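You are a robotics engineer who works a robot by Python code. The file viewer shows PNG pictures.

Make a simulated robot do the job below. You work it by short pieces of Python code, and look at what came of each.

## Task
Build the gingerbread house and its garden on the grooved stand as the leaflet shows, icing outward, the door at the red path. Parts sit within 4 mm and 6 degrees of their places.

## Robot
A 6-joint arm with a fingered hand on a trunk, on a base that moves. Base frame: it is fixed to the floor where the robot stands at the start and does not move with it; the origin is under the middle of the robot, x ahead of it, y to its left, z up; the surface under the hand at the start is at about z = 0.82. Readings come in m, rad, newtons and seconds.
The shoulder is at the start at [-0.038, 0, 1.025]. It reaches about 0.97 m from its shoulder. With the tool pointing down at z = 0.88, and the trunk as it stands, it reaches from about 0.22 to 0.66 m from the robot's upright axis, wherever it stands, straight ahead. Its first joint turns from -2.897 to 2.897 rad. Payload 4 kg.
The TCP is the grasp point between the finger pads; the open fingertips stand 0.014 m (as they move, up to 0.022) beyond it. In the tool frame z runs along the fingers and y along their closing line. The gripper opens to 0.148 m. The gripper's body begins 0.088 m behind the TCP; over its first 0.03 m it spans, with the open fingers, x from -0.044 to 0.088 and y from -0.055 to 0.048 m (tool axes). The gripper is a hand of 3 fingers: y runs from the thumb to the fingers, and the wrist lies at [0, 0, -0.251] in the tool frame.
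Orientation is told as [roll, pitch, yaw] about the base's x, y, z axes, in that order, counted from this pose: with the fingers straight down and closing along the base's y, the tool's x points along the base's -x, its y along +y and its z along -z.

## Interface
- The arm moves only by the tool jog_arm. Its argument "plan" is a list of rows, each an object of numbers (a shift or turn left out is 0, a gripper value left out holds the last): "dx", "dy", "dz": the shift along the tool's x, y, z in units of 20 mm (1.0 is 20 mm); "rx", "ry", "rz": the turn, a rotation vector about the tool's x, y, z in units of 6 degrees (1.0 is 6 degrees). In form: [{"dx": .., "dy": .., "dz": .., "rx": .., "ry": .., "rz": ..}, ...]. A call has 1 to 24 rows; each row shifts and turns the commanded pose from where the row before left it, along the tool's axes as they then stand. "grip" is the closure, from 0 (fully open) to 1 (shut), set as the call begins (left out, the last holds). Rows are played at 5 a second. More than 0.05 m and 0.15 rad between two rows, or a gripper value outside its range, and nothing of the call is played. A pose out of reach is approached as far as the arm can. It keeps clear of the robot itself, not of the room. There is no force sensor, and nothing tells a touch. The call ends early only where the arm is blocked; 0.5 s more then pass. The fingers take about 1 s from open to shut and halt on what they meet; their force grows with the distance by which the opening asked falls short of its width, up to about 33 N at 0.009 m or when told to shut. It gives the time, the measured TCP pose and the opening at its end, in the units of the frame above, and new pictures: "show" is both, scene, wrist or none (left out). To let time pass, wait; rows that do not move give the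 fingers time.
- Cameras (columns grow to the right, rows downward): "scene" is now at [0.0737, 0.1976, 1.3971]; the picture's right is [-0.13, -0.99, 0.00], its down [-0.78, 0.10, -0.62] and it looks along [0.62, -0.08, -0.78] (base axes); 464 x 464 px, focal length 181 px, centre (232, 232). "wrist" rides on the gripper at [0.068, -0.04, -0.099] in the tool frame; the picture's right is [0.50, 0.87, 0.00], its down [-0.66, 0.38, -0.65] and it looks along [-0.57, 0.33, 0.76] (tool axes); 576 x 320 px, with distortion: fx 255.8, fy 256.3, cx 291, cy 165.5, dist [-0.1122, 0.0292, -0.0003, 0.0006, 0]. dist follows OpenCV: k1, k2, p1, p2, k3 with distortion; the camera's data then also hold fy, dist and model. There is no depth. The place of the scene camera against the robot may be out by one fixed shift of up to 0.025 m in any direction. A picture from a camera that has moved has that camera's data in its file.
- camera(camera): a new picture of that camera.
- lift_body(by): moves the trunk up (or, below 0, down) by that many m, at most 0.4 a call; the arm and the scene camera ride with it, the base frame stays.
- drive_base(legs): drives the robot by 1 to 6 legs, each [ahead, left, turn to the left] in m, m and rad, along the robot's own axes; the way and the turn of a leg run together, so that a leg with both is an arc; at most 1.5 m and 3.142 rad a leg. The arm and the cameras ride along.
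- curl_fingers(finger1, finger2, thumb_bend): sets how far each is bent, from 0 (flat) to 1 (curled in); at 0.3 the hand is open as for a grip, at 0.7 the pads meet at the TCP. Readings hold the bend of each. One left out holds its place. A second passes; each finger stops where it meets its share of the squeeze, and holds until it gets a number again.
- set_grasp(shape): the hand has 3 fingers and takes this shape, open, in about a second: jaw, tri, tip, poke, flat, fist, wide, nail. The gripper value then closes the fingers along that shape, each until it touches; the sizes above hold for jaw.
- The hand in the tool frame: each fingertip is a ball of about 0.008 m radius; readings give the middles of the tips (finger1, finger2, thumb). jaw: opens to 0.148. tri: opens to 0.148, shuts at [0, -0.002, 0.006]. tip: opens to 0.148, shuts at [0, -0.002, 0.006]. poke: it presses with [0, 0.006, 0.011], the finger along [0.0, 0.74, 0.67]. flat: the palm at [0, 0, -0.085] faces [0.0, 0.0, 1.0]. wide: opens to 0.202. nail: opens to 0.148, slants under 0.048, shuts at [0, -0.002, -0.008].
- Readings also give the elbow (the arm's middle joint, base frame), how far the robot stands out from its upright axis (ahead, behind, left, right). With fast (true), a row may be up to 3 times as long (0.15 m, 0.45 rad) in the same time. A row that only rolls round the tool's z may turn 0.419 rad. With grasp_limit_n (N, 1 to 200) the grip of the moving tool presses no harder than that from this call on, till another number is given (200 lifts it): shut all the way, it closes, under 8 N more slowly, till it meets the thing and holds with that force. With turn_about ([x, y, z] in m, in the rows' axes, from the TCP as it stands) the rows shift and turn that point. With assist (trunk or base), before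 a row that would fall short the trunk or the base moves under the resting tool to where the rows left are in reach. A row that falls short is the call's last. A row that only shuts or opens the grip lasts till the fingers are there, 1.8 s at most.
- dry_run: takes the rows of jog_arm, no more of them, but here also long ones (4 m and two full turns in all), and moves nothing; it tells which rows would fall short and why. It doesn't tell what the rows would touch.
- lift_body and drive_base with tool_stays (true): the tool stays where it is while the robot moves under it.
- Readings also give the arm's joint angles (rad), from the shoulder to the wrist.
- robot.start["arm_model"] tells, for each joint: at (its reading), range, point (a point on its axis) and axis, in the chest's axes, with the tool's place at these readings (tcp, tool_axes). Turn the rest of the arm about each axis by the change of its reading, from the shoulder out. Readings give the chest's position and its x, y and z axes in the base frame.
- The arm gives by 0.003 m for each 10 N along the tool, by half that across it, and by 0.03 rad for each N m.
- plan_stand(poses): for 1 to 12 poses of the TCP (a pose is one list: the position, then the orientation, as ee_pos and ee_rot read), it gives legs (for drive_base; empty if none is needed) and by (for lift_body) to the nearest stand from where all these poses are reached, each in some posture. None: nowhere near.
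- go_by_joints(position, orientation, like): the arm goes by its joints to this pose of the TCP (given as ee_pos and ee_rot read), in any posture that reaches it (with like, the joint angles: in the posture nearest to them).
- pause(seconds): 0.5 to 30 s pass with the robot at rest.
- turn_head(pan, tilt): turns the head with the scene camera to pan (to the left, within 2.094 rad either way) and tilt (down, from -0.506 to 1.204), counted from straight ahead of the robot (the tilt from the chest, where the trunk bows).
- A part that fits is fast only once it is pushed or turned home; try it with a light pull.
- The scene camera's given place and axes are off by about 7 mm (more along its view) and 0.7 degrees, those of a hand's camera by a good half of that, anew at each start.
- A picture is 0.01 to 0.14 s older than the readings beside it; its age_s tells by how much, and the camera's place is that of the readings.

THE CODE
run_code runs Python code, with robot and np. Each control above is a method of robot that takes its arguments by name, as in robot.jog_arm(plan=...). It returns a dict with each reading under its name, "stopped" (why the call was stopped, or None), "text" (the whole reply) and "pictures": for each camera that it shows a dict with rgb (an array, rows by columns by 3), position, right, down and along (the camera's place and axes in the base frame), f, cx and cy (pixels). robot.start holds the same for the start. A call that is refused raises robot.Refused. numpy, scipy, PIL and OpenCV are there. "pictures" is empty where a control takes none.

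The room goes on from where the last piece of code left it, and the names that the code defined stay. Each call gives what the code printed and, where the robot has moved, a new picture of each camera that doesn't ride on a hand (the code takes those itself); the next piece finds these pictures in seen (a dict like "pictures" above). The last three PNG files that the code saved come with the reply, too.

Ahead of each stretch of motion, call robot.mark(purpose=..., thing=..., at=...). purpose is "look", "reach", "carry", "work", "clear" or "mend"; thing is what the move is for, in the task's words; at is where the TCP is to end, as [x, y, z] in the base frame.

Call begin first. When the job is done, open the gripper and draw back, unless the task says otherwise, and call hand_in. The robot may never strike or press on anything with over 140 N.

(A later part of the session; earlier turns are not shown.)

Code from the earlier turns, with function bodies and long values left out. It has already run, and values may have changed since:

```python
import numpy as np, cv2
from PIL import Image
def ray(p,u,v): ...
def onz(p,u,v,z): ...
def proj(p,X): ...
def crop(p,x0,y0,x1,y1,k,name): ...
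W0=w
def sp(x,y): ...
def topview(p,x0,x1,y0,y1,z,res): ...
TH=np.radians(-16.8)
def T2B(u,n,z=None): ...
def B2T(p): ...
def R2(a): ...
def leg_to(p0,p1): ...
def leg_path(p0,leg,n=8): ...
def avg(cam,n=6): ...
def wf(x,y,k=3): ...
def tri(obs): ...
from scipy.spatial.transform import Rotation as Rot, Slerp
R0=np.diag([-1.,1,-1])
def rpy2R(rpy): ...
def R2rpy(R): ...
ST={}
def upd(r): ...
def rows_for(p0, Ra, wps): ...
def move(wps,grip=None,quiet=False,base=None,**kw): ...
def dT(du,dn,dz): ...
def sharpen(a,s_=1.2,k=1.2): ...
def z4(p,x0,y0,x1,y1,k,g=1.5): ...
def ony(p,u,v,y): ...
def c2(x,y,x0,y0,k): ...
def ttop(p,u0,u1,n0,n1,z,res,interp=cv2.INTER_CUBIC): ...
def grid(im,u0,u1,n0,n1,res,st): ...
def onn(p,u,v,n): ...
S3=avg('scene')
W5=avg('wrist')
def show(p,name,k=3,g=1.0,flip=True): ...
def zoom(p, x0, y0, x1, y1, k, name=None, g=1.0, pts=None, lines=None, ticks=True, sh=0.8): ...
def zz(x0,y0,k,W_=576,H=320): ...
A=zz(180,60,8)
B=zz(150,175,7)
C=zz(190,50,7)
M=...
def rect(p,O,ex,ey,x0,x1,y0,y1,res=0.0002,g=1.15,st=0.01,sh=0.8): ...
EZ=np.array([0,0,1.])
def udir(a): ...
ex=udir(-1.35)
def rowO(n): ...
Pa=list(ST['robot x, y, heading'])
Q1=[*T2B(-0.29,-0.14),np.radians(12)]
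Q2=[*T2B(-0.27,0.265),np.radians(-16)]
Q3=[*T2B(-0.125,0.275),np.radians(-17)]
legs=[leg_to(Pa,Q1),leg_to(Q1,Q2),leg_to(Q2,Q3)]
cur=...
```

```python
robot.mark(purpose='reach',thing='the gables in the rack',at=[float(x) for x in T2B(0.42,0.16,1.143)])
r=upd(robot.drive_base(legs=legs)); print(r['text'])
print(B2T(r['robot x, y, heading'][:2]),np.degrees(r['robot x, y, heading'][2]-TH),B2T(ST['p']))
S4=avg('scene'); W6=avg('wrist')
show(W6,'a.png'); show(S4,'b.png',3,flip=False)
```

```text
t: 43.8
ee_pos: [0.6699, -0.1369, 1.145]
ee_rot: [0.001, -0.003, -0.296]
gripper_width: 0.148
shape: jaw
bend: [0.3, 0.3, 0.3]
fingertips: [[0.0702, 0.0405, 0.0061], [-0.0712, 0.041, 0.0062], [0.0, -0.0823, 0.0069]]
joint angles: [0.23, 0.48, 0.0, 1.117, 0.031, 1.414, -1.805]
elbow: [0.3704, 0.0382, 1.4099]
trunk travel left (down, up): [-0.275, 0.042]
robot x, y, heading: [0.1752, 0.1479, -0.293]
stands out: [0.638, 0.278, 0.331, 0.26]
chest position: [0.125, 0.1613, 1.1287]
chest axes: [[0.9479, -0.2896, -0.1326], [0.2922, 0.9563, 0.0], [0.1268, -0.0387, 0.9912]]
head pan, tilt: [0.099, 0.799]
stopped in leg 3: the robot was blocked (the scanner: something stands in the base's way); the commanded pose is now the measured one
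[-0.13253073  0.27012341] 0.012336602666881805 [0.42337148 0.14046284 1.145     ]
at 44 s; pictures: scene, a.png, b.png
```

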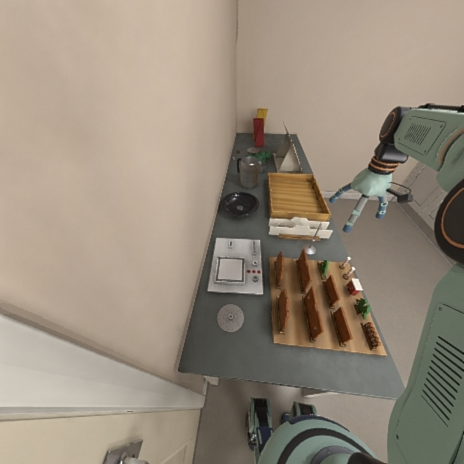

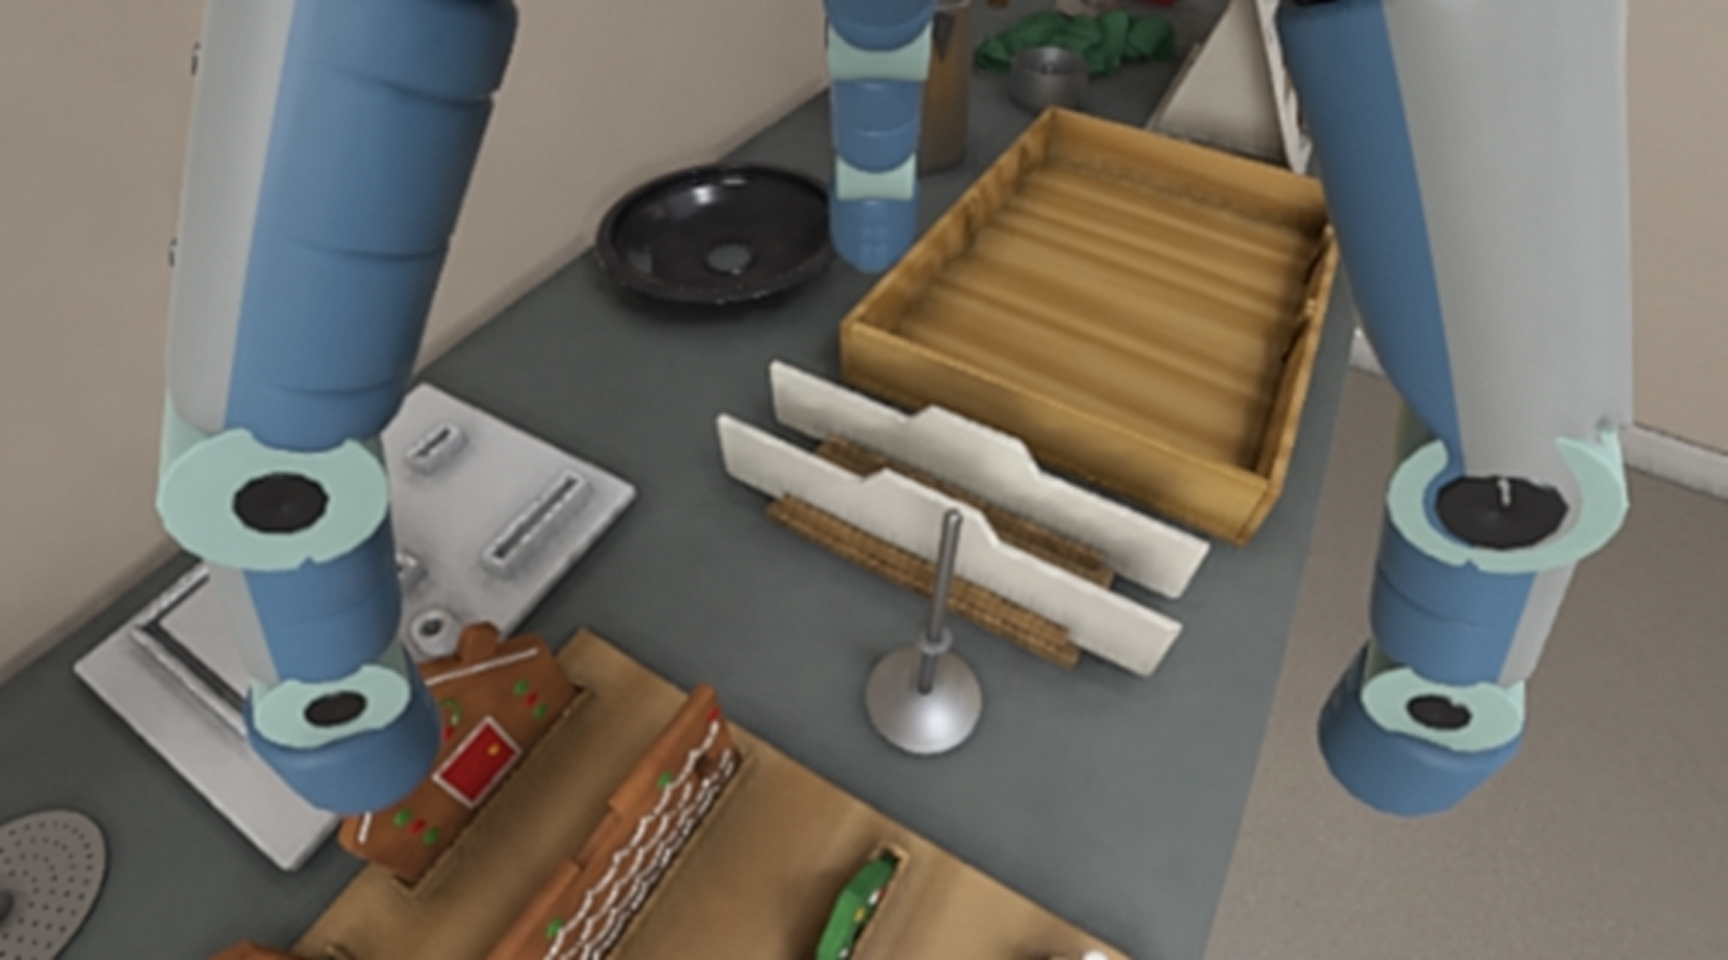

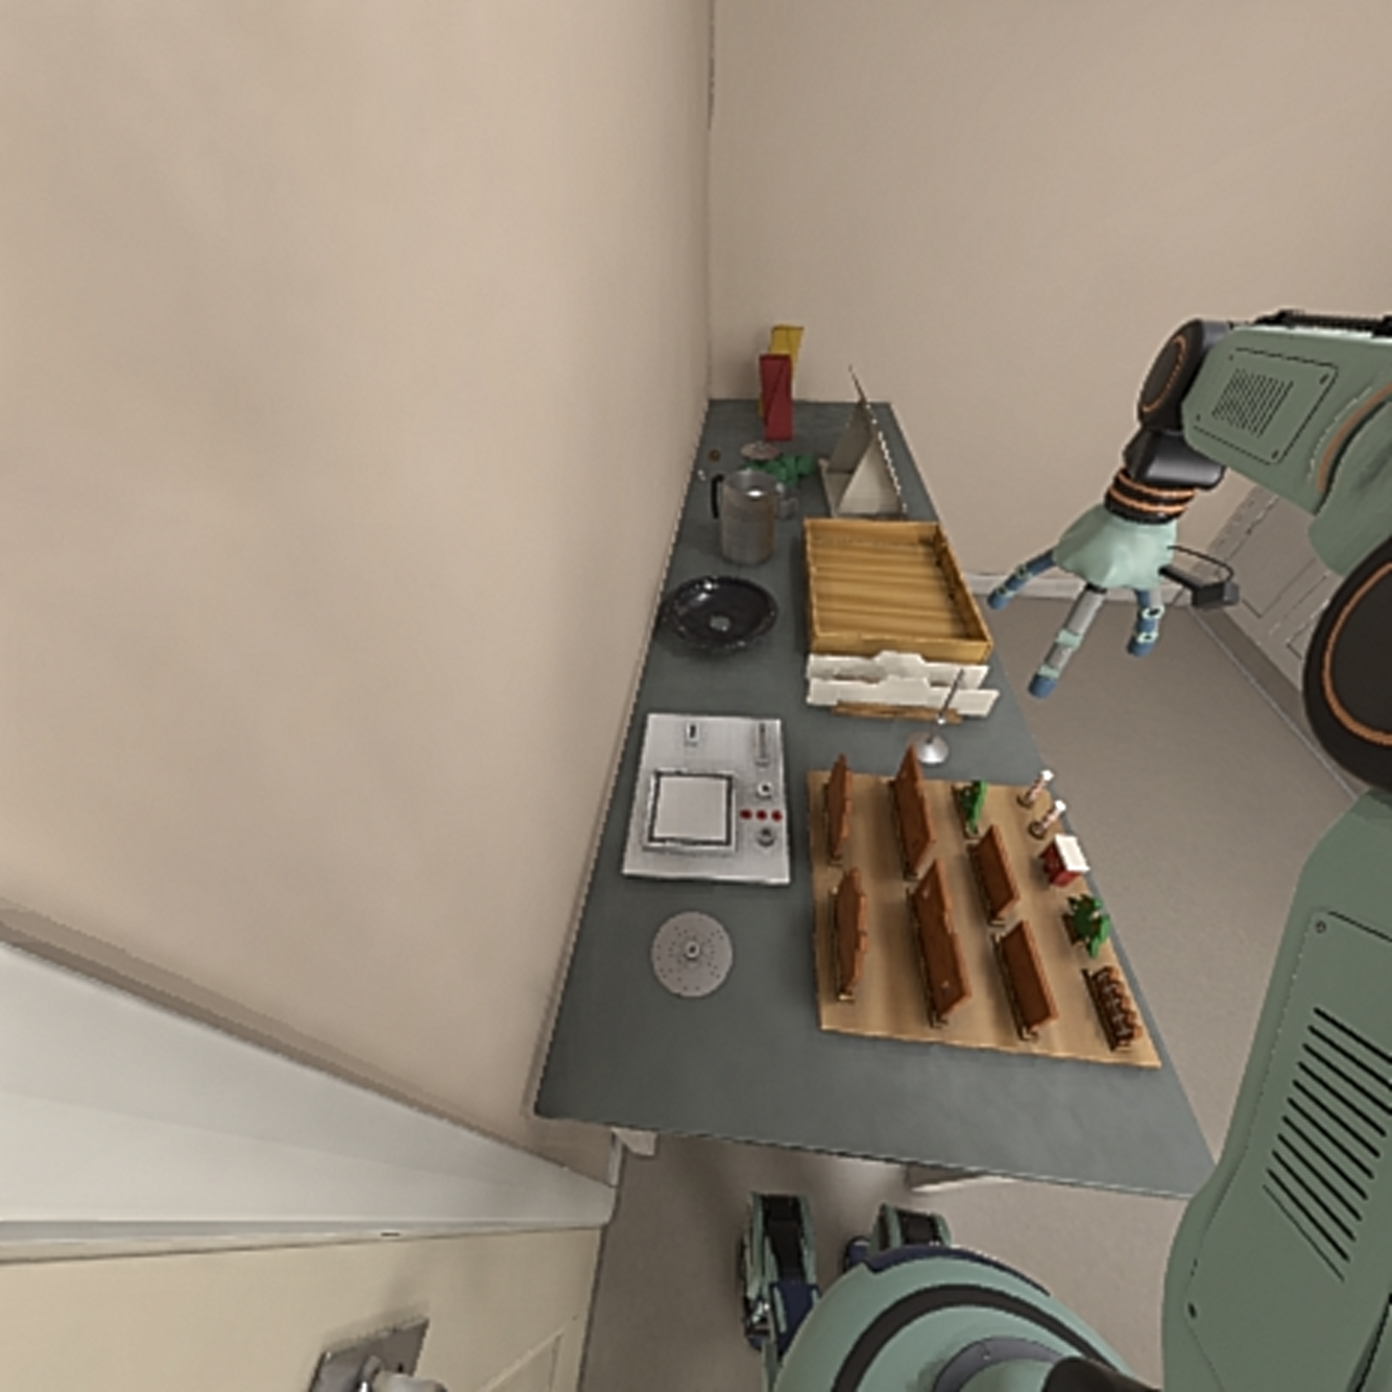

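```python
from scipy.optimize import least_squares
AM=robot.start['arm_model']; Q0=np.array(AM['at']); JI=[0,1,3,4,5,6]; RNG=np.array(AM['range'])
def fk(q,chest=None,full=False):
    cp,cR=chest if chest else (np.array(ST['chest position']),np.array(ST['chest axes']))
    R=np.eye(3); t=np.zeros(3); pts=[]
    for j in JI:
        a=np.array(AM['axis'][j]); a=a/np.linalg.norm(a); c=np.array(AM['point'][j])
        pts.append(cp+cR@(R@c+t))
        Rj=Rot.from_rotvec(a*(q[j]-Q0[j])).as_matrix()
        t=t+R@(c-Rj@c); R=R@Rj
    p=cp+cR@(R@np.array(AM['tcp'])+t); Rt=cR@R@np.array(AM['tool_axes'])
    return (p,Rt,pts) if full else (p,Rt)
# chest axes are given as rows or columns? test
for nm,cR in (('cols',np.array(ST['chest axes'])),('rows',np.array(ST['chest axes']).T)):
    p,Rt=fk(np.array(ST['joint angles']),(np.array(ST['chest position']),cR)); print(nm,p-ST['p'],np.round(Rt-ST['R'],3).tolist())
print(AM['tool_axes'])
print(proj(W6,[tri([(W5,*A(*M[k][0])),(W0,*C(*M[k][1]))])[0] for k in ('fg_r1','fg_r2','r2_g2','treeslot','fenceL')]).round(1))
print(np.round([wf(418,826),wf(532,700),wf(665,780),wf(434,441),wf(495,560)],1))
```

```text
cols [0.04970101 0.35347373 0.15914068] [[0.005, -0.583, -0.103], [-0.576, -0.001, -0.071], [0.119, -0.04, 0.007]]
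rows [ 0.00096201 -0.00047028 -0.00190998] [[0.067, -0.001, -0.355], [-0.021, 0.0, 0.107], [0.37, -0.001, 0.07]]
[[-0.9823, -0.0001, -0.1875], [-0.0001, 1.0, 0.0], [0.1875, 0.0001, -0.9823]]
[[434.1  46.3]
 [396.7  88.2]
 [352.2  61.4]
 [429.5 172.9]
 [407.9 135.8]]
[[436.   44. ]
 [398.   86. ]
 [353.7  59.3]
 [430.7 172.3]
 [410.3 132.7]]
at 44 s; pictures: none, as the robot has not moved
```

```python
TAX=np.array(AM['tool_axes']).T
def fk(q,chest=None,full=False):
    cp,cR=chest if chest else (np.array(ST['chest position']),np.array(ST['chest axes']).T)
    R=np.eye(3); t=np.zeros(3); pts=[]
    for j in JI:
        a=np.array(AM['axis'][j]); a=a/np.linalg.norm(a); c=np.array(AM['point'][j])
        pts.append(cp+cR@(R@c+t))
        Rj=Rot.from_rotvec(a*(q[j]-Q0[j])).as_matrix()
        t=t+R@(c-Rj@c); R=R@Rj
    p=cp+cR@(R@np.array(AM['tcp'])+t); Rt=cR@R@TAX
    return (p,Rt,pts) if full else (p,Rt)
def ik(p,R,q0):
    def f(x):
        q=np.zeros(7); q[JI]=x; a,b=fk(q)
        return np.r_[a-p,0.3*Rot.from_matrix(b.T@R).as_rotvec()]
    s_=least_squares(f,np.array(q0)[JI]); q=np.zeros(7); q[JI]=s_.x
    return q,np.linalg.norm(s_.fun)
def ikpath(wps,q=None,start=None,verbose=True):
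    q=np.array(ST['joint angles']) if q is None else q
    p,R=(ST['p'],ST['R']) if start is None else start
    for w_ in wps:
        p1=np.array(w_[0]); R1=R if w_[1] is None else w_[1]; rv=Rot.from_matrix(R.T@R1).as_rotvec(); n=int(max(np.linalg.norm(rv)/0.25,np.linalg.norm(p1-p)/0.06))+1
        worst=9; em=0
        for i in range(1,n+1):
            q,e=ik(p+(p1-p)*i/n,R@Rot.from_rotvec(rv*i/n).as_matrix(),q); em=max(em,e)
            worst=min(worst,np.min(np.minimum(q-RNG[:,0],RNG[:,1]-q)[JI]))
        p,R=p1,R1
        if verbose: print(B2T(p).round(3),'q',q[JI].round(2),'err %.4f'%em,'margin %.2f'%worst)
    return q,(p,R)
def Rz(a): return Rot.from_rotvec([0,0,a]).as_matrix()
def Ryaw(deg): return Rz(TH+np.radians(deg))@R0
def Rax(ax,deg): return Rot.from_rotvec(np.array(ax)/np.linalg.norm(ax)*np.radians(deg)).as_matrix()
def Rzx(z,x):
    z=np.array(z,float); z/=np.linalg.norm(z); x=np.array(x,float); x-=z*(x@z); x/=np.linalg.norm(x); return np.stack([x,np.cross(z,x),z],1)
EU=dT(1,0,0); EN=dT(0,1,0)
p,Rt=fk(np.array(ST['joint angles'])); print(p-ST['p'],np.degrees(Rot.from_matrix(Rt.T@ST['R']).as_rotvec()))
print('gable, walls')
_=ikpath([(T2B(0.3,0.25,1.1),Ryaw(-90)),(T2B(0.21,0.33,0.94),Ryaw(-180)),(T2B(0.3,0.45,1.1),Ryaw(-90)),(T2B(0.38,0.585,0.95),Ryaw(0)),(T2B(0.3,0.3,1.05),Ryaw(-90)),(T2B(0.18,0.13,0.89),Ryaw(-180)),(T2B(0.435,0.53,1.03),Ryaw(-90)),(T2B(0.435,0.53,0.9),Ryaw(-90)),(T2B(0.3,0.13,0.89),Ryaw(-180)),(T2B(0.3,0.3,1.05),Ryaw(-60)),(T2B(0.325,0.53,1.03),Ryaw(90))])
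```

```text
[ 0.00096201 -0.00047028 -0.00190998] [-0.05115642 -0.10672616  0.04372192]
gable, walls
[0.3  0.25 1.1 ] q [ 0.04  0.12  1.8   0.01  1.09 -0.05] err 0.0000 margin 0.65
[0.21 0.33 0.94] q [-0.18  0.2   2.26 -0.04  0.55  1.78] err 0.0000 margin 0.30
[0.3  0.45 1.1 ] q [-0.41  0.22  1.67 -0.06  1.13  0.43] err 0.0000 margin 0.37
[0.38  0.585 0.95 ] q [-0.55  0.73  1.26 -0.08  1.03 -0.99] err 0.0000 margin 0.91
[0.3  0.3  1.05] q [-0.08  0.18  1.87 -0.01  0.96  0.08] err 0.0000 margin 0.69
[0.18 0.13 0.89] q [0.39 0.32 2.31 0.13 0.39 1.05] err 0.0000 margin 0.26
[0.435 0.53  1.03 ] q [-0.44  0.72  1.03 -0.06  1.27  0.45] err 0.0000 margin 0.30
[0.435 0.53  0.9  ] q [-0.43  0.86  1.15 -0.06  1.01  0.45] err 0.0000 margin 0.83
[0.3  0.13 0.89] q [0.3  0.5  1.92 0.07 0.6  1.22] err 0.0000 margin 0.64
[0.3  0.3  1.05] q [-0.08  0.18  1.87 -0.01  0.96 -0.44] err 0.0000 margin 0.61
[0.325 0.53  1.03 ] q [-0.53  0.44  1.55 -0.08  1.04 -2.58] err 0.0000 margin 0.42
at 44 s; pictures: none, as the robot has not moved
```

```python
VIEWS={}
def snap(name,n=5):
    p=avg('wrist',n); p['tcp']=ST['p'].copy(); p['R']=ST['R'].copy(); p['tips']=np.array(ST['fingertips']); VIEWS[name]=p; return p
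def addview(name,p,pos,rot,tips=None):
    p['tcp']=np.array(pos,float); p['R']=rpy2R(rot); p['tips']=tips; VIEWS[name]=p
TIP0=np.array([[0.0702, 0.0405, 0.0061], [-0.0712, 0.041, 0.0062], [0.0, -0.0823, 0.0069]])
addview('W0',W0,[0.3441,0.0238,1.1374],[-0.001,-0.002,0.0],TIP0)
addview('W5',W5,[0.5156,-0.2479,1.1431],[-0.002,-0.004,0.763],TIP0)
addview('W6',W6,[0.6699,-0.1369,1.145],[0.001,-0.003,-0.296],TIP0)
for k,p in VIEWS.items():
    print(k,(p['R'].T@(p['position']-p['tcp'])).round(4),(p['R'].T@np.stack([p['right'],p['down'],p['along']],1)).T.round(4).tolist())
robot.mark(purpose='reach',thing='the back gable',at=[float(x) for x in T2B(0.21,0.331,0.935)])
r=move([(T2B(0.30,0.27,1.10),Ryaw(-90),0.04,0.14)],grip=0.55)
print(r['bend'],r['fingertips'])
snap('V1')
r=move([(T2B(0.21,0.331,1.02),Ryaw(-181.3),0.04,0.14)])
snap('V2'); print(r['text'])
show(VIEWS['V1'],'a.png'); show(VIEWS['V2'],'b.png')
```

```text
W0 [ 0.0675 -0.0398 -0.0983] [[0.5002, 0.8659, -0.0007], [-0.6563, 0.3785, -0.6527], [-0.5648, 0.327, 0.7577]]
W5 [ 0.0689 -0.0395 -0.0992] [[0.5006, 0.8657, -0.0005], [-0.6555, 0.3786, -0.6535], [-0.5656, 0.3275, 0.7569]]
W6 [ 0.0689 -0.0398 -0.0973] [[0.4993, 0.8664, 0.0002], [-0.6556, 0.378, -0.6537], [-0.5664, 0.3264, 0.7568]]
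rows 12 t 46.5 stopped None T [0.3005 0.2707 1.0991] err mm [ 0.7  0.5 -0.9] rot [0.005, -0.004, -1.868] w 0.0657
[0.52, 0.52, 0.52] [[0.0363, 0.0199, 0.0062], [-0.0365, 0.0198, 0.0064], [0.0, -0.0409, 0.0065]]
rows 12 t 49.4 stopped None T [0.2093 0.3294 1.019 ] err mm [-1.1 -1.4 -1. ] rot [-0.002, -0.002, 2.824] w 0.0657
t: 49.4
ee_pos: [0.5196, 0.1058, 1.019]
ee_rot: [-0.002, -0.002, 2.824]
gripper_width: 0.0657
shape: jaw
bend: [0.52, 0.52, 0.52]
fingertips: [[0.0363, 0.0199, 0.0062], [-0.0365, 0.0198, 0.0064], [0.0, -0.0409, 0.0065]]
joint angles: [-0.178, 0.033, 0.0, 2.192, -0.03, 0.785, 1.791]
elbow: [0.2487, 0.134, 1.4888]
joints allow a turn about the tool's z of: [1.222, -4.712]
trunk travel left (down, up): [-0.275, 0.042]
robot x, y, heading: [0.1752, 0.1479, -0.293]
stands out: [0.436, 0.278, 0.331, 0.26]
chest position: [0.125, 0.1613, 1.1287]
chest axes: [[0.9479, -0.2897, -0.1325], [0.2922, 0.9563, 0.0], [0.1267, -0.0387, 0.9912]]
head pan, tilt: [0.099, 0.799]
at 49 s; pictures: scene, a.png, b.png
```

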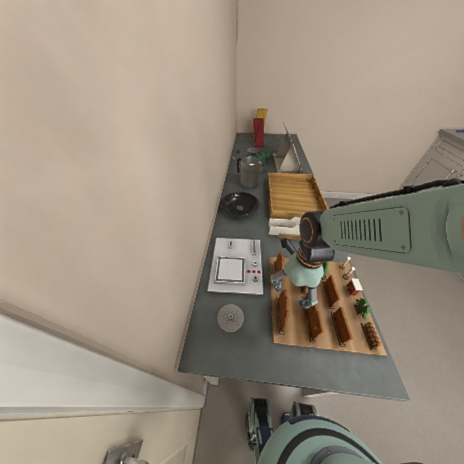

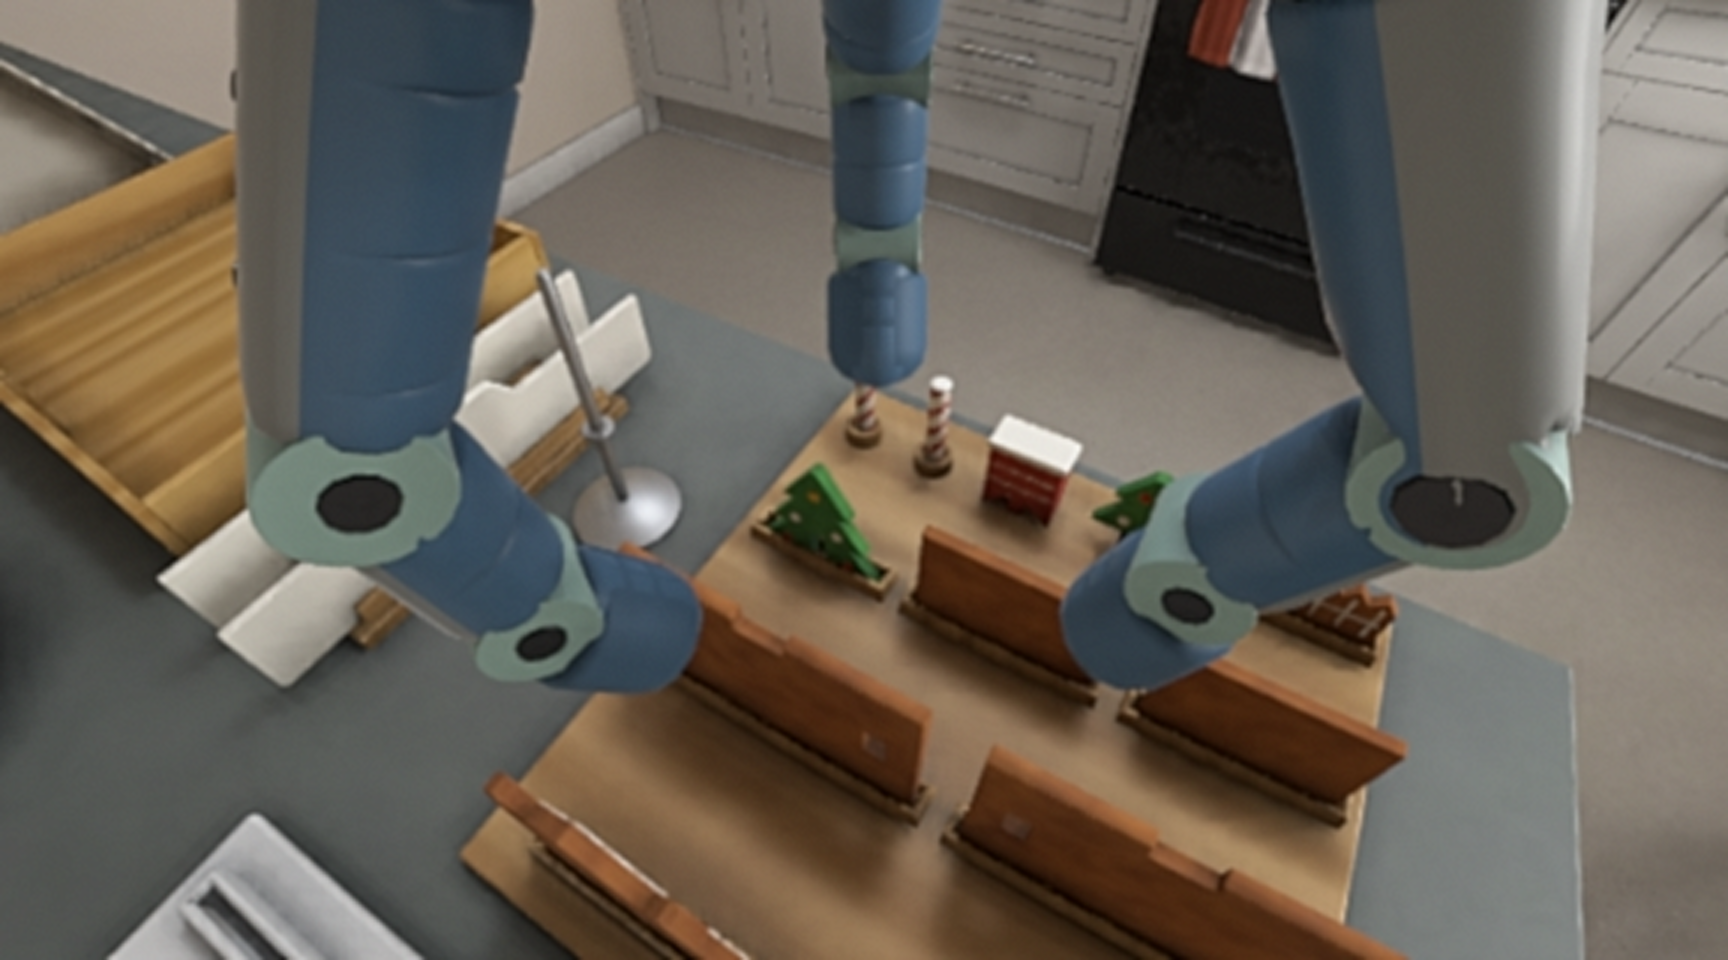

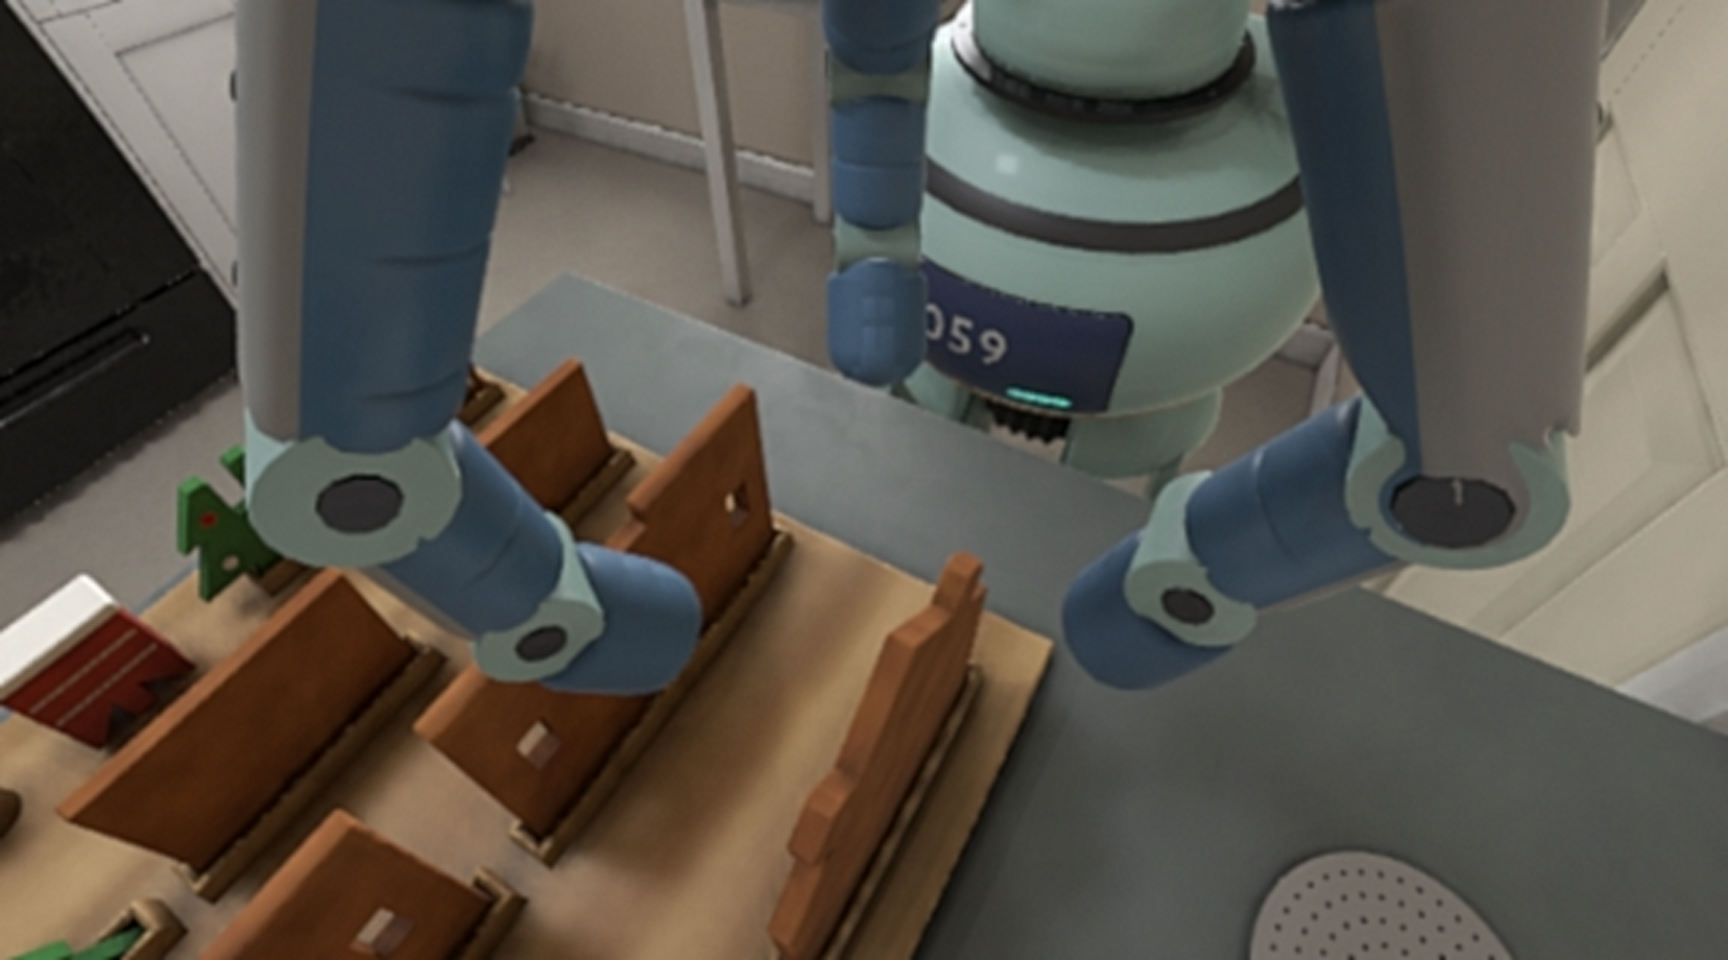

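```python
for k in ('V1','V2'):
    p=VIEWS[k]; print(k,(p['R'].T@(p['position']-p['tcp'])).round(4),(p['R'].T@np.stack([p['right'],p['down'],p['along']],1)).T.round(4).tolist())
q=robot.camera(camera='wrist'); print(q.keys(), q['pictures']['wrist']['position'],VIEWS['V2']['position'], q.get('ee_pos'))
OBS={}
def ob(name,view,xy,f=None):
    OBS.setdefault(name,[]).append((view,*( (f or wf)(*xy))))
for k,(a,c) in M.items():
    ob(k,'W5',a,A); ob(k,'W0',c,C)
for k,xy in dict(fg_r1=(418,826),fg_r2=(532,700),r2_g2=(665,780),fg_g1=(402,819),fg_g2=(431,835),fg_g3=(520,688),fg_g4=(540,711),r2_g1=(554,930),r2_r2=(714,715),treeslot=(434,441),standFR=(423,385),standNR=(635,491),standFL=(76,667),standNL=(289,866),rackFR=(584,629),spike=(953,516),lh1=(719,416),lh2=(772,364),lh3=(1182,628),lh4=(1209,546),sock2=(432,627)).items(): ob(k,'W6',xy)
for k,xy in dict(rackFR=(461,853),tcorner=(1571,667),spike=(544,273),standNR=(254,815),cane1=(941,384),chA=(1008,416),chB=(1082,442),chC=(1066,468),chD=(989,438),lh2=(160,580),lh1=(219,635),lh3=(635,294),lh4=(572,270)).items(): ob(k,'V1',xy)
for k,xy in dict(tcorner=(566,273),rackFL=(1052,640),chB=(83,575),chC=(113,601)).items(): ob(k,'V2',xy)
for k,xy in dict(tcorner=(283,869),spike=(1341,407),lh1=(1269,331),lh2=(1342,334)).items(): ob(k,'W5',xy)
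for k,xy in dict(cane1=(1349,501),chA=(1160,583),chB=(925,578),chC=(927,464),chD=(1155,468)).items(): ob(k,'W5',xy,B)
for k,xy in dict(standNR=(1688,432),standNL=(766,436),rackFR=(1398,525)).items(): ob(k,'W5',xy,A)
for k,xy in dict(standFL=(306,371),sock2=(967,404),rackFR=(1255,497),lh1=(1484,185),lh2=(1563,131)).items(): ob(k,'W0',xy,C)
def camR(p): return np.stack([p['right'],p['down'],p['along']],1)
def orth(R):
    u,s_,vt=np.linalg.svd(R); return u@vt
HE=np.zeros(6)   # shift (m) and turn (rad) in the camera's own axes
def cam(p,he=None,dv=None):
    he=HE if he is None else he
    R=orth(camR(p)); t=np.array(p['position'])+R@he[:3]; R=R@Rot.from_rotvec(he[3:]).as_matrix()
    if dv is None: dv=p.get('dv')
    if dv is not None:
        Rd=Rot.from_rotvec(dv[3:]).as_matrix(); t=p['tcp']+Rd@(t-p['tcp'])+dv[:3]; R=Rd@R
    q=dict(p); q.update(position=t,right=R[:,0],down=R[:,1],along=R[:,2]); return q
def ba(OBS,sp=0.0008,sr=0.002):
    names=[k for k in OBS if len(OBS[k])>1]; vs=sorted({o[0] for k in names for o in OBS[k]})
    X0=np.array([tri([(cam(VIEWS[v]),a,b) for v,a,b in OBS[k]])[0] for k in names])
    def f(x):
        he=x[:6]; dv=x[6:6+6*len(vs)].reshape(-1,6); X=x[6+6*len(vs):].reshape(-1,3)
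        cs={v:cam(VIEWS[v],he,dv[i]) for i,v in enumerate(vs)}; res=[]
        for i,k in enumerate(names):
            for v,a,b in OBS[k]: res.extend((proj(cs[v],X[i])[0]-[a,b])/0.5)
        return np.r_[res,he[:3]/0.004,he[3:]/0.008,(dv[:,:3]/sp).ravel(),(dv[:,3:]/sr).ravel()]
    s_=least_squares(f,np.r_[HE,np.zeros(6*len(vs)),X0.ravel()],loss='soft_l1',f_scale=2.0,x_scale=0.001)
    cov=np.linalg.inv(s_.jac.T@s_.jac); x=s_.x
    print('he mm',(x[:3]*1000).round(2),'deg',np.degrees(x[3:6]).round(2),'sd',(np.sqrt(np.diag(cov))[:6]*1000).round(2))
    for i,v in enumerate(vs): print(v,(x[6+6*i:12+6*i]*1000).round(1))
    X=x[6+6*len(vs):].reshape(-1,3); j=0
    for i,k in enumerate(names):
        n=len(OBS[k]); e=s_.fun[j:j+2*n]*0.5; j+=2*n; print(k,B2T(X[i]).round(4),n,'%.1f'%np.abs(e).max())
    return x[:6],dict(zip(names,X)),{v:x[6+6*i:12+6*i] for i,v in enumerate(vs)}
he,PTS,dvs=ba(OBS)
```

```text
V1 [ 0.0676 -0.0391 -0.0988] [[0.4998, 0.8662, -0.0004], [-0.6555, 0.3779, -0.6537], [-0.5662, 0.3269, 0.7567]]
V2 [ 0.0692 -0.0399 -0.0996] [[0.499, 0.8666, -0.0014], [-0.6565, 0.377, -0.6533], [-0.5657, 0.327, 0.7571]]
dict_keys(['stopped', 'text', 'taken', 'pictures']) [0.5979 0.1219 1.1185] [0.5979 0.1219 1.1185] None
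he mm [2.9  0.22 0.19] deg [-0.09  0.45 -0.05] sd [0.93 2.7  3.08 2.1  2.44 2.32]
V1 [ 0.2  0.1 -0.9  0.1  0.6  0.2]
V2 [-0.  -0.1  0.4 -0.5 -0.4  0. ]
W0 [-0.1  0.   0.3  1.6 -0.7  0.7]
W5 [-0.   0.2  0.3 -0.7 -0.3  0.4]
W6 [ 0.  -0.3 -0.2 -0.3  0.1 -1.1]
bg_d1 [0.1633 0.3306 0.8629] 2 0.0
bg_d2 [0.1836 0.3304 0.863 ] 2 0.0
bg_d3 [0.2039 0.3304 0.8625] 2 0.1
bg_d4 [0.2237 0.3302 0.8625] 2 0.1
bg_d5 [0.244  0.33   0.8625] 2 0.1
bg_win [0.2036 0.3296 0.9066] 2 0.0
bg_iceT [0.2031 0.3301 0.9548] 2 0.3
bg_iceL [0.1493 0.3305 0.9014] 2 0.1
bg_iceR [0.2579 0.3289 0.9014] 2 0.1
fg_g1 [0.3308 0.3285 0.8894] 3 0.3
fg_r1 [0.3318 0.329  0.8738] 3 0.1
fg_g2 [0.3315 0.3289 0.8591] 3 0.2
fg_g3 [0.4066 0.3271 0.89  ] 3 0.1
fg_r2 [0.4074 0.3269 0.8748] 3 0.2
fg_g4 [0.4073 0.327  0.8605] 3 0.3
fg_iceT [0.3698 0.3278 0.9543] 2 0.2
r1_r1 [0.1309 0.2313 0.914 ] 2 0.1
r1_g1 [0.1647 0.2304 0.9146] 2 0.1
r1_g2 [0.2329 0.2291 0.9152] 2 0.0
r1_r2 [0.267  0.2284 0.9145] 2 0.2
r2_r1 [0.3028 0.2286 0.9141] 2 0.1
r2_g1 [0.3362 0.2274 0.9156] 3 0.1
r2_g2 [0.4049 0.2272 0.9145] 3 0.2
r2_r2 [0.4389 0.2263 0.9151] 3 0.3
treeslot [0.5148 0.5482 0.8481] 3 0.4
standFR [0.5589 0.6248 0.8345] 3 0.4
fenceR [0.5402 0.4332 0.8471] 2 0.3
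fenceL [0.4707 0.4328 0.8465] 2 0.1
grooveNR [0.4294 0.482  0.8473] 2 0.1
rackFL [0.1088 0.3637 0.8305] 3 0.3
standNR [0.5636 0.4024 0.832 ] 3 0.5
standFL [0.2711 0.623  0.8295] 2 0.4
standNL [0.2761 0.4031 0.8247] 2 0.6
rackFR [0.4641 0.358  0.8306] 4 6.1
spike [0.5318 0.1616 0.9976] 3 0.4
lh1 [0.6093 0.3533 0.8884] 4 0.4
lh2 [0.6686 0.3526 0.8881] 4 0.4
lh3 [0.6041 0.0514 0.8891] 2 0.2
lh4 [0.6639 0.0511 0.8889] 2 0.2
sock2 [0.4124 0.4281 0.8485] 2 0.1
tcorner [ 0.0015 -0.0118  0.8206] 3 0.2
cane1 [0.3822 0.0415 0.9   ] 2 0.1
chA [0.345  0.0305 0.8841] 2 0.7
chB [0.2995 0.0305 0.886 ] 3 0.2
chC [0.2996 0.054  0.8861] 3 0.7
chD [0.3459 0.0536 0.8862] 2 0.1
at 49 s; pictures: none, as the robot has not moved
```

```python
HE=he.copy()
for v in dvs: VIEWS[v]['dv']=dvs[v]
del OBS['rackFR'][-1]
from scipy.ndimage import map_coordinates, gaussian_filter
def inpoly(P,poly):
    x,y=P[...,0],P[...,1]; c=np.zeros(x.shape,bool); n=len(poly)
    for i in range(n):
        x1,y1=poly[i]; x2,y2=poly[(i+1)%n]
        if y1!=y2: c^=((y1>y)!=(y2>y))&(x<(x2-x1)*(y-y1)/(y2-y1)+x1)
    return c
class Prism:
    # local axes: r (right), up, normal (icing side)
    def __init__(s,poly,t,O,R,holes=(),name='',fit=True): s.poly=np.array(poly,float); s.t=t; s.O=np.array(O,float); s.R=np.array(R,float); s.holes=[np.array(h,float) for h in holes]; s.name=name; s.fit=fit
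    def edges(s):
        E=[]
        for pl in [s.poly]+s.holes:
            n=len(pl)
            for i in range(n):
                a,b=pl[i],pl[(i+1)%n]
                for z in (-s.t/2,s.t/2): E.append([[*a,z],[*b,z]])
                if n<16 or s.name[:3]!='cyl': E.append([[*a,-s.t/2],[*a,s.t/2]])
        return s.O+np.array(E)@s.R.T
    def blocks(s,o,P,eps=0.0007):
        ol=(o-s.O)@s.R; Pl=(P-s.O)@s.R; d=Pl-ol; L=np.linalg.norm(d,axis=1)
        lo=np.r_[s.poly.min(0),-s.t/2]; hi=np.r_[s.poly.max(0),s.t/2]
        with np.errstate(divide='ignore',invalid='ignore'):
            t1=(lo-ol)/d; t2=(hi-ol)/d
        ta=np.maximum(np.minimum(t1,t2).max(1),0); tb=np.minimum(np.maximum(t1,t2).min(1),1-eps/L)
        m=tb>ta; out=np.zeros(len(P),bool)
        if m.any():
            ts=ta[m,None]+(tb-ta)[m,None]*np.linspace(0.02,0.98,14)[None]
            Q=ol+d[m,None]*ts[...,None]; ins=inpoly(Q,s.poly)
            for h in s.holes: ins&=~inpoly(Q,h)
            out[m]=ins.any(1)
        return out
def fmask(p):
    if 'fm' not in p:
        hsv=cv2.cvtColor(p['rgb'],cv2.COLOR_RGB2HSV).astype(int); h,s_,v=hsv[...,0],hsv[...,1],hsv[...,2]
        blue=((h>95)&(h<118)&(s_>70)).astype('uint8')
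        blue=cv2.morphologyEx(blue,cv2.MORPH_OPEN,np.ones((3,3),'uint8'))
        teal=((h>62)&(h<92)&(s_>22)&(s_<80)&(v>90)).astype('uint8'); teal=cv2.morphologyEx(teal,cv2.MORPH_OPEN,np.ones((3,3),'uint8'))&cv2.dilate(blue,np.ones((71,71),'uint8'))
        m=cv2.morphologyEx(blue|teal,cv2.MORPH_CLOSE,np.ones((15,15),'uint8'))
        f=m[::-1,::-1].copy(); f[:150,50:150]=1; f[:150,455:545]=1; f[150:185,95:150]=1; f[150:185,455:515]=1
        p['fm']=cv2.dilate(f[::-1,::-1].copy(),np.ones((5,5),'uint8'))>0
    return p['fm']
def samples(c,objs,occ=(),step=2.5):
    # visible edge samples: (object index, edge index, fraction)
    out=[]; fm=fmask(c)
    for oi,o in enumerate(objs):
        if not o.fit: continue
        E=o.edges(); idx=[]
        dep=((E-c['position'])@c['along']).min(1)
        a=proj(c,E[:,0]); b=proj(c,E[:,1]); L=np.linalg.norm(a-b,axis=1)
        for ei in range(len(E)):
            if dep[ei]<0.03 or L[ei]<2.0 or L[ei]>900: continue
            n=max(1,int((L[ei]-2)/step)); fr=(np.arange(n)+.5)/n*(1-2/max(L[ei],4))+1/max(L[ei],4)
            idx+= [(oi,ei,x) for x in fr]
        if not idx: continue
        idx=np.array(idx); e=idx[:,1].astype(int); P=E[e,0]+(E[e,1]-E[e,0])*idx[:,2:3]
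        uv=proj(c,P); d=P-c['position']; ok=(uv[:,0]>4)&(uv[:,0]<571)&(uv[:,1]>4)&(uv[:,1]<315)&(d@c['along']>0.55*np.linalg.norm(d,axis=1))
        ok[ok]&=~fm[uv[ok,1].round().astype(int),uv[ok,0].round().astype(int)]
        for q in list(objs)+list(occ): ok[ok]&=~q.blocks(c['position'],P[ok])
        out.append(idx[ok])
    return np.concatenate(out) if out else np.zeros((0,3))
def spts(objs,idx,df=0):
    P=np.zeros((len(idx),3))
    for oi in np.unique(idx[:,0]).astype(int):
        m=idx[:,0]==oi; E=objs[oi].edges(); e=idx[m,1].astype(int); P[m]=E[e,0]+(E[e,1]-E[e,0])*(idx[m,2:3]+df)
    return P
def search(c,objs,idx,rad):
    P=spts(objs,idx); uv=proj(c,P); tg=proj(c,spts(objs,idx,0.01))-uv; tg/=np.linalg.norm(tg,axis=1)[:,None]+1e-12; nr=np.stack([-tg[:,1],tg[:,0]],1)
    ss=np.arange(-rad-1,rad+1.01,0.25); im=c['rgb'].astype('f4'); prof=0
    for o in (-1,0,1):
        Q=uv[:,None]+nr[:,None]*ss[None,:,None]+tg[:,None]*o
        prof=prof+cv2.remap(im,Q[...,0].astype('f4'),Q[...,1].astype('f4'),cv2.INTER_CUBIC,borderMode=cv2.BORDER_REPLICATE)/3
    g=np.linalg.norm(prof[:,4:]-prof[:,:-4],axis=2); s2=ss[2:-2]
    pk=(g[:,1:-1]>g[:,:-2])&(g[:,1:-1]>=g[:,2:]); sc=np.where(pk,np.sqrt(g[:,1:-1])*np.exp(-0.5*(s2[1:-1]/(0.7*rad))**2),0)
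    j=sc.argmax(1)+1; i=np.arange(len(j)); a,b,d=g[i,j-1],g[i,j],g[i,j+1]
    off=s2[j]+0.25*0.5*(a-d)/np.minimum(a-2*b+d,-1e-6); w_=np.clip((b-3)/12,0,1)*(sc.max(1)>0)
    return uv+nr*off[:,None],nr,w_
def efit(build,x0,sig,views,rads=(4,3,2,1.5),occ=(),names=None,verbose=True,extra=None):
    # build(x,view)-> list of prisms ; views: list of names
    x=np.array(x0,float); sig=np.array(sig,float); cs={v:cam(VIEWS[v]) for v in views}
    for v in views: fmask(VIEWS[v]); cs[v]['fm']=VIEWS[v]['fm']
    for rad in rads:
        D={}
        for v in views:
            objs=build(x,v); idx=samples(cs[v],objs,occ)
            if len(idx): D[v]=(idx,)+search(cs[v],objs,idx,rad)
        def f(y):
            xx=np.array(x0)+y*sig; res=[]
            for v,(idx,tq,nr,w_) in D.items():
                e=((proj(cs[v],spts(build(xx,v),idx))-tq)*nr).sum(1); sc=0.25*rad
                res.append(w_*np.sign(e)*sc*np.sqrt(np.log1p((e/sc)**2))/0.8)
            if extra: res.append(extra(xx,cs))
            return np.concatenate(res+[y])
        s_=least_squares(f,(x-np.array(x0))/sig,diff_step=None,max_nfev=12); x=np.array(x0)+s_.x*sig
    sd=np.sqrt(np.diag(np.linalg.inv(s_.jac.T@s_.jac)))*sig
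    if verbose:
        print({v:len(D[v][0]) for v in D},'rms %.2f'%np.sqrt(np.mean(s_.fun**2)))
        print(' '.join('%s=%.2f(%.2f)'%(names[i] if names else i,x[i],sd[i]) for i in range(len(x))))
    return x
def overlay(v,objs,box=None,k=None,name=None,occ=(),g=1.25,pts=None,pad=12,maxw=1500,maxh=1100):
    c=cam(VIEWS[v]); c['fm']=fmask(VIEWS[v]); idx=samples(c,objs,occ,step=1.5); uv=proj(c,spts(objs,idx)); fl=np.array([575,319])-uv
    if box is None: box=(max(0,int(fl[:,0].min())-pad),max(0,int(fl[:,1].min())-pad),min(576,int(fl[:,0].max())+pad),min(320,int(fl[:,1].max())+pad))
    x0,y0,x1,y1=box
    if k is None: k=max(1,int(min(maxw/(x1-x0),maxh/(y1-y0),10)))
    im=zoom(c,x0,y0,x1,y1,k,None,g,pts=pts)
    for q in fl: cv2.circle(im,(int(round(((q[0]-x0+.5)*k-.5)*4)),int(round(((q[1]-y0+.5)*k-.5)*4))),4,(0,255,255),-1,cv2.LINE_AA,2)
    if name: Image.fromarray(im).save(name); print(name,'box',box,'k',k)
    return im
def hcat(ims,name):
    H=max(i.shape[0] for i in ims); Image.fromarray(np.hstack([np.pad(i,((0,H-i.shape[0]),(0,6),(0,0))) for i in ims])).save(name)
def upright(u,n,z,yaw,lean=0,pitch=0):
    # mm, degrees; yaw 0: icing toward -n
    r_=udir(yaw); R=np.stack([r_,EZ,np.cross(r_,EZ)],1)@Rax([1,0,0],lean)@Rax([0,0,1],pitch)
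    return T2B(u/1000,n/1000,z/1000),R
def gable_poly(W,He,s,lw,lh,ch,ang=45):
    a=np.radians(ang); Ha=He+W/2*np.tan(a); d=np.array([np.cos(a),-np.sin(a)]); m=np.array([np.sin(a),np.cos(a)]); A_=np.array([0,Ha])
    lug=[A_+d*(s+lw/2),A_+d*(s+lw/2)+m*(lh-ch),A_+d*(s+lw/2-ch)+m*lh,A_+d*(s-lw/2+ch)+m*lh,A_+d*(s-lw/2)+m*(lh-ch),A_+d*(s-lw/2)]
    right=[[W/2,0],[W/2,He]]+[list(q) for q in lug]
    return np.array(right+[[0,Ha]]+[[-x,y] for x,y in right[::-1]])/1000
def boxpoly(w,h,y0=0): return np.array([[w/2,y0],[w/2,y0+h],[-w/2,y0+h],[-w/2,y0]])/1000
def socket(u,n,z,yaw,L,Wd,h=12,wall=3,fit=False):
    r_=udir(yaw); R=np.stack([r_,np.cross(EZ,r_),EZ],1)
    return Prism(boxpoly(L+2*wall,Wd+2*wall,-Wd/2-wall),h/1000,T2B(u/1000,n/1000,(z+h/2)/1000),R,holes=[boxpoly(L,Wd,-Wd/2)],fit=fit)
def b_g(x,v):
    W,He,s,lw,lh,ch,t,ang=x[:8]; pl=gable_poly(W,He,s,lw,lh,ch,ang)
    return [Prism(pl,t/1000,*upright(x[8],x[9],830,x[10],x[11])),Prism(pl,t/1000,*upright(x[12],x[13],830,x[14],x[15]))]
OCC=[socket(204,334,830,-0.7,124,11),socket(369,332,830,-0.7,124,11),Prism(boxpoly(146,102),0.008,*upright(199,233.5,830,-0.8)),Prism(boxpoly(146,102),0.008,*upright(370,231,830,-0.8))]
gx0=[119,74,44,17,13,3,8,45,203.7,334.8,-0.6,0,369.5,332.6,-1.0,0]
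gx=efit(b_g,gx0,[3,3,3,2,2,1,1,1,2,2,1,1,2,2,1,1],['W0','W5','W6','V1','V2'],rads=(3,2,1.5),occ=OCC,names='W He s lw lh ch t ang u n yaw lean u n yaw lean'.split())
hcat([overlay('V2',b_g(gx,0)[:1],occ=OCC,k=7),overlay('W5',b_g(gx,0),occ=OCC,k=6)],'a.png')
hcat([overlay('W0',b_g(gx,0),occ=OCC,k=6),overlay('W6',b_g(gx,0)[1:],occ=OCC,k=6)],'b.png')
```

```text
{'W0': 163, 'W5': 169, 'W6': 64, 'V1': 94, 'V2': 191} rms 0.40
W=120.05(0.45) He=72.49(0.52) s=44.45(0.38) lw=17.01(0.58) lh=14.26(0.30) ch=2.98(0.31) t=7.19(0.11) ang=45.04(0.33) u=203.72(0.17) n=333.10(0.15) yaw=-0.96(0.11) lean=-0.39(0.09) u=369.80(0.20) n=333.44(0.46) yaw=-0.68(0.22) lean=0.95(0.24)
at 49 s; pictures: a.png, b.png
```

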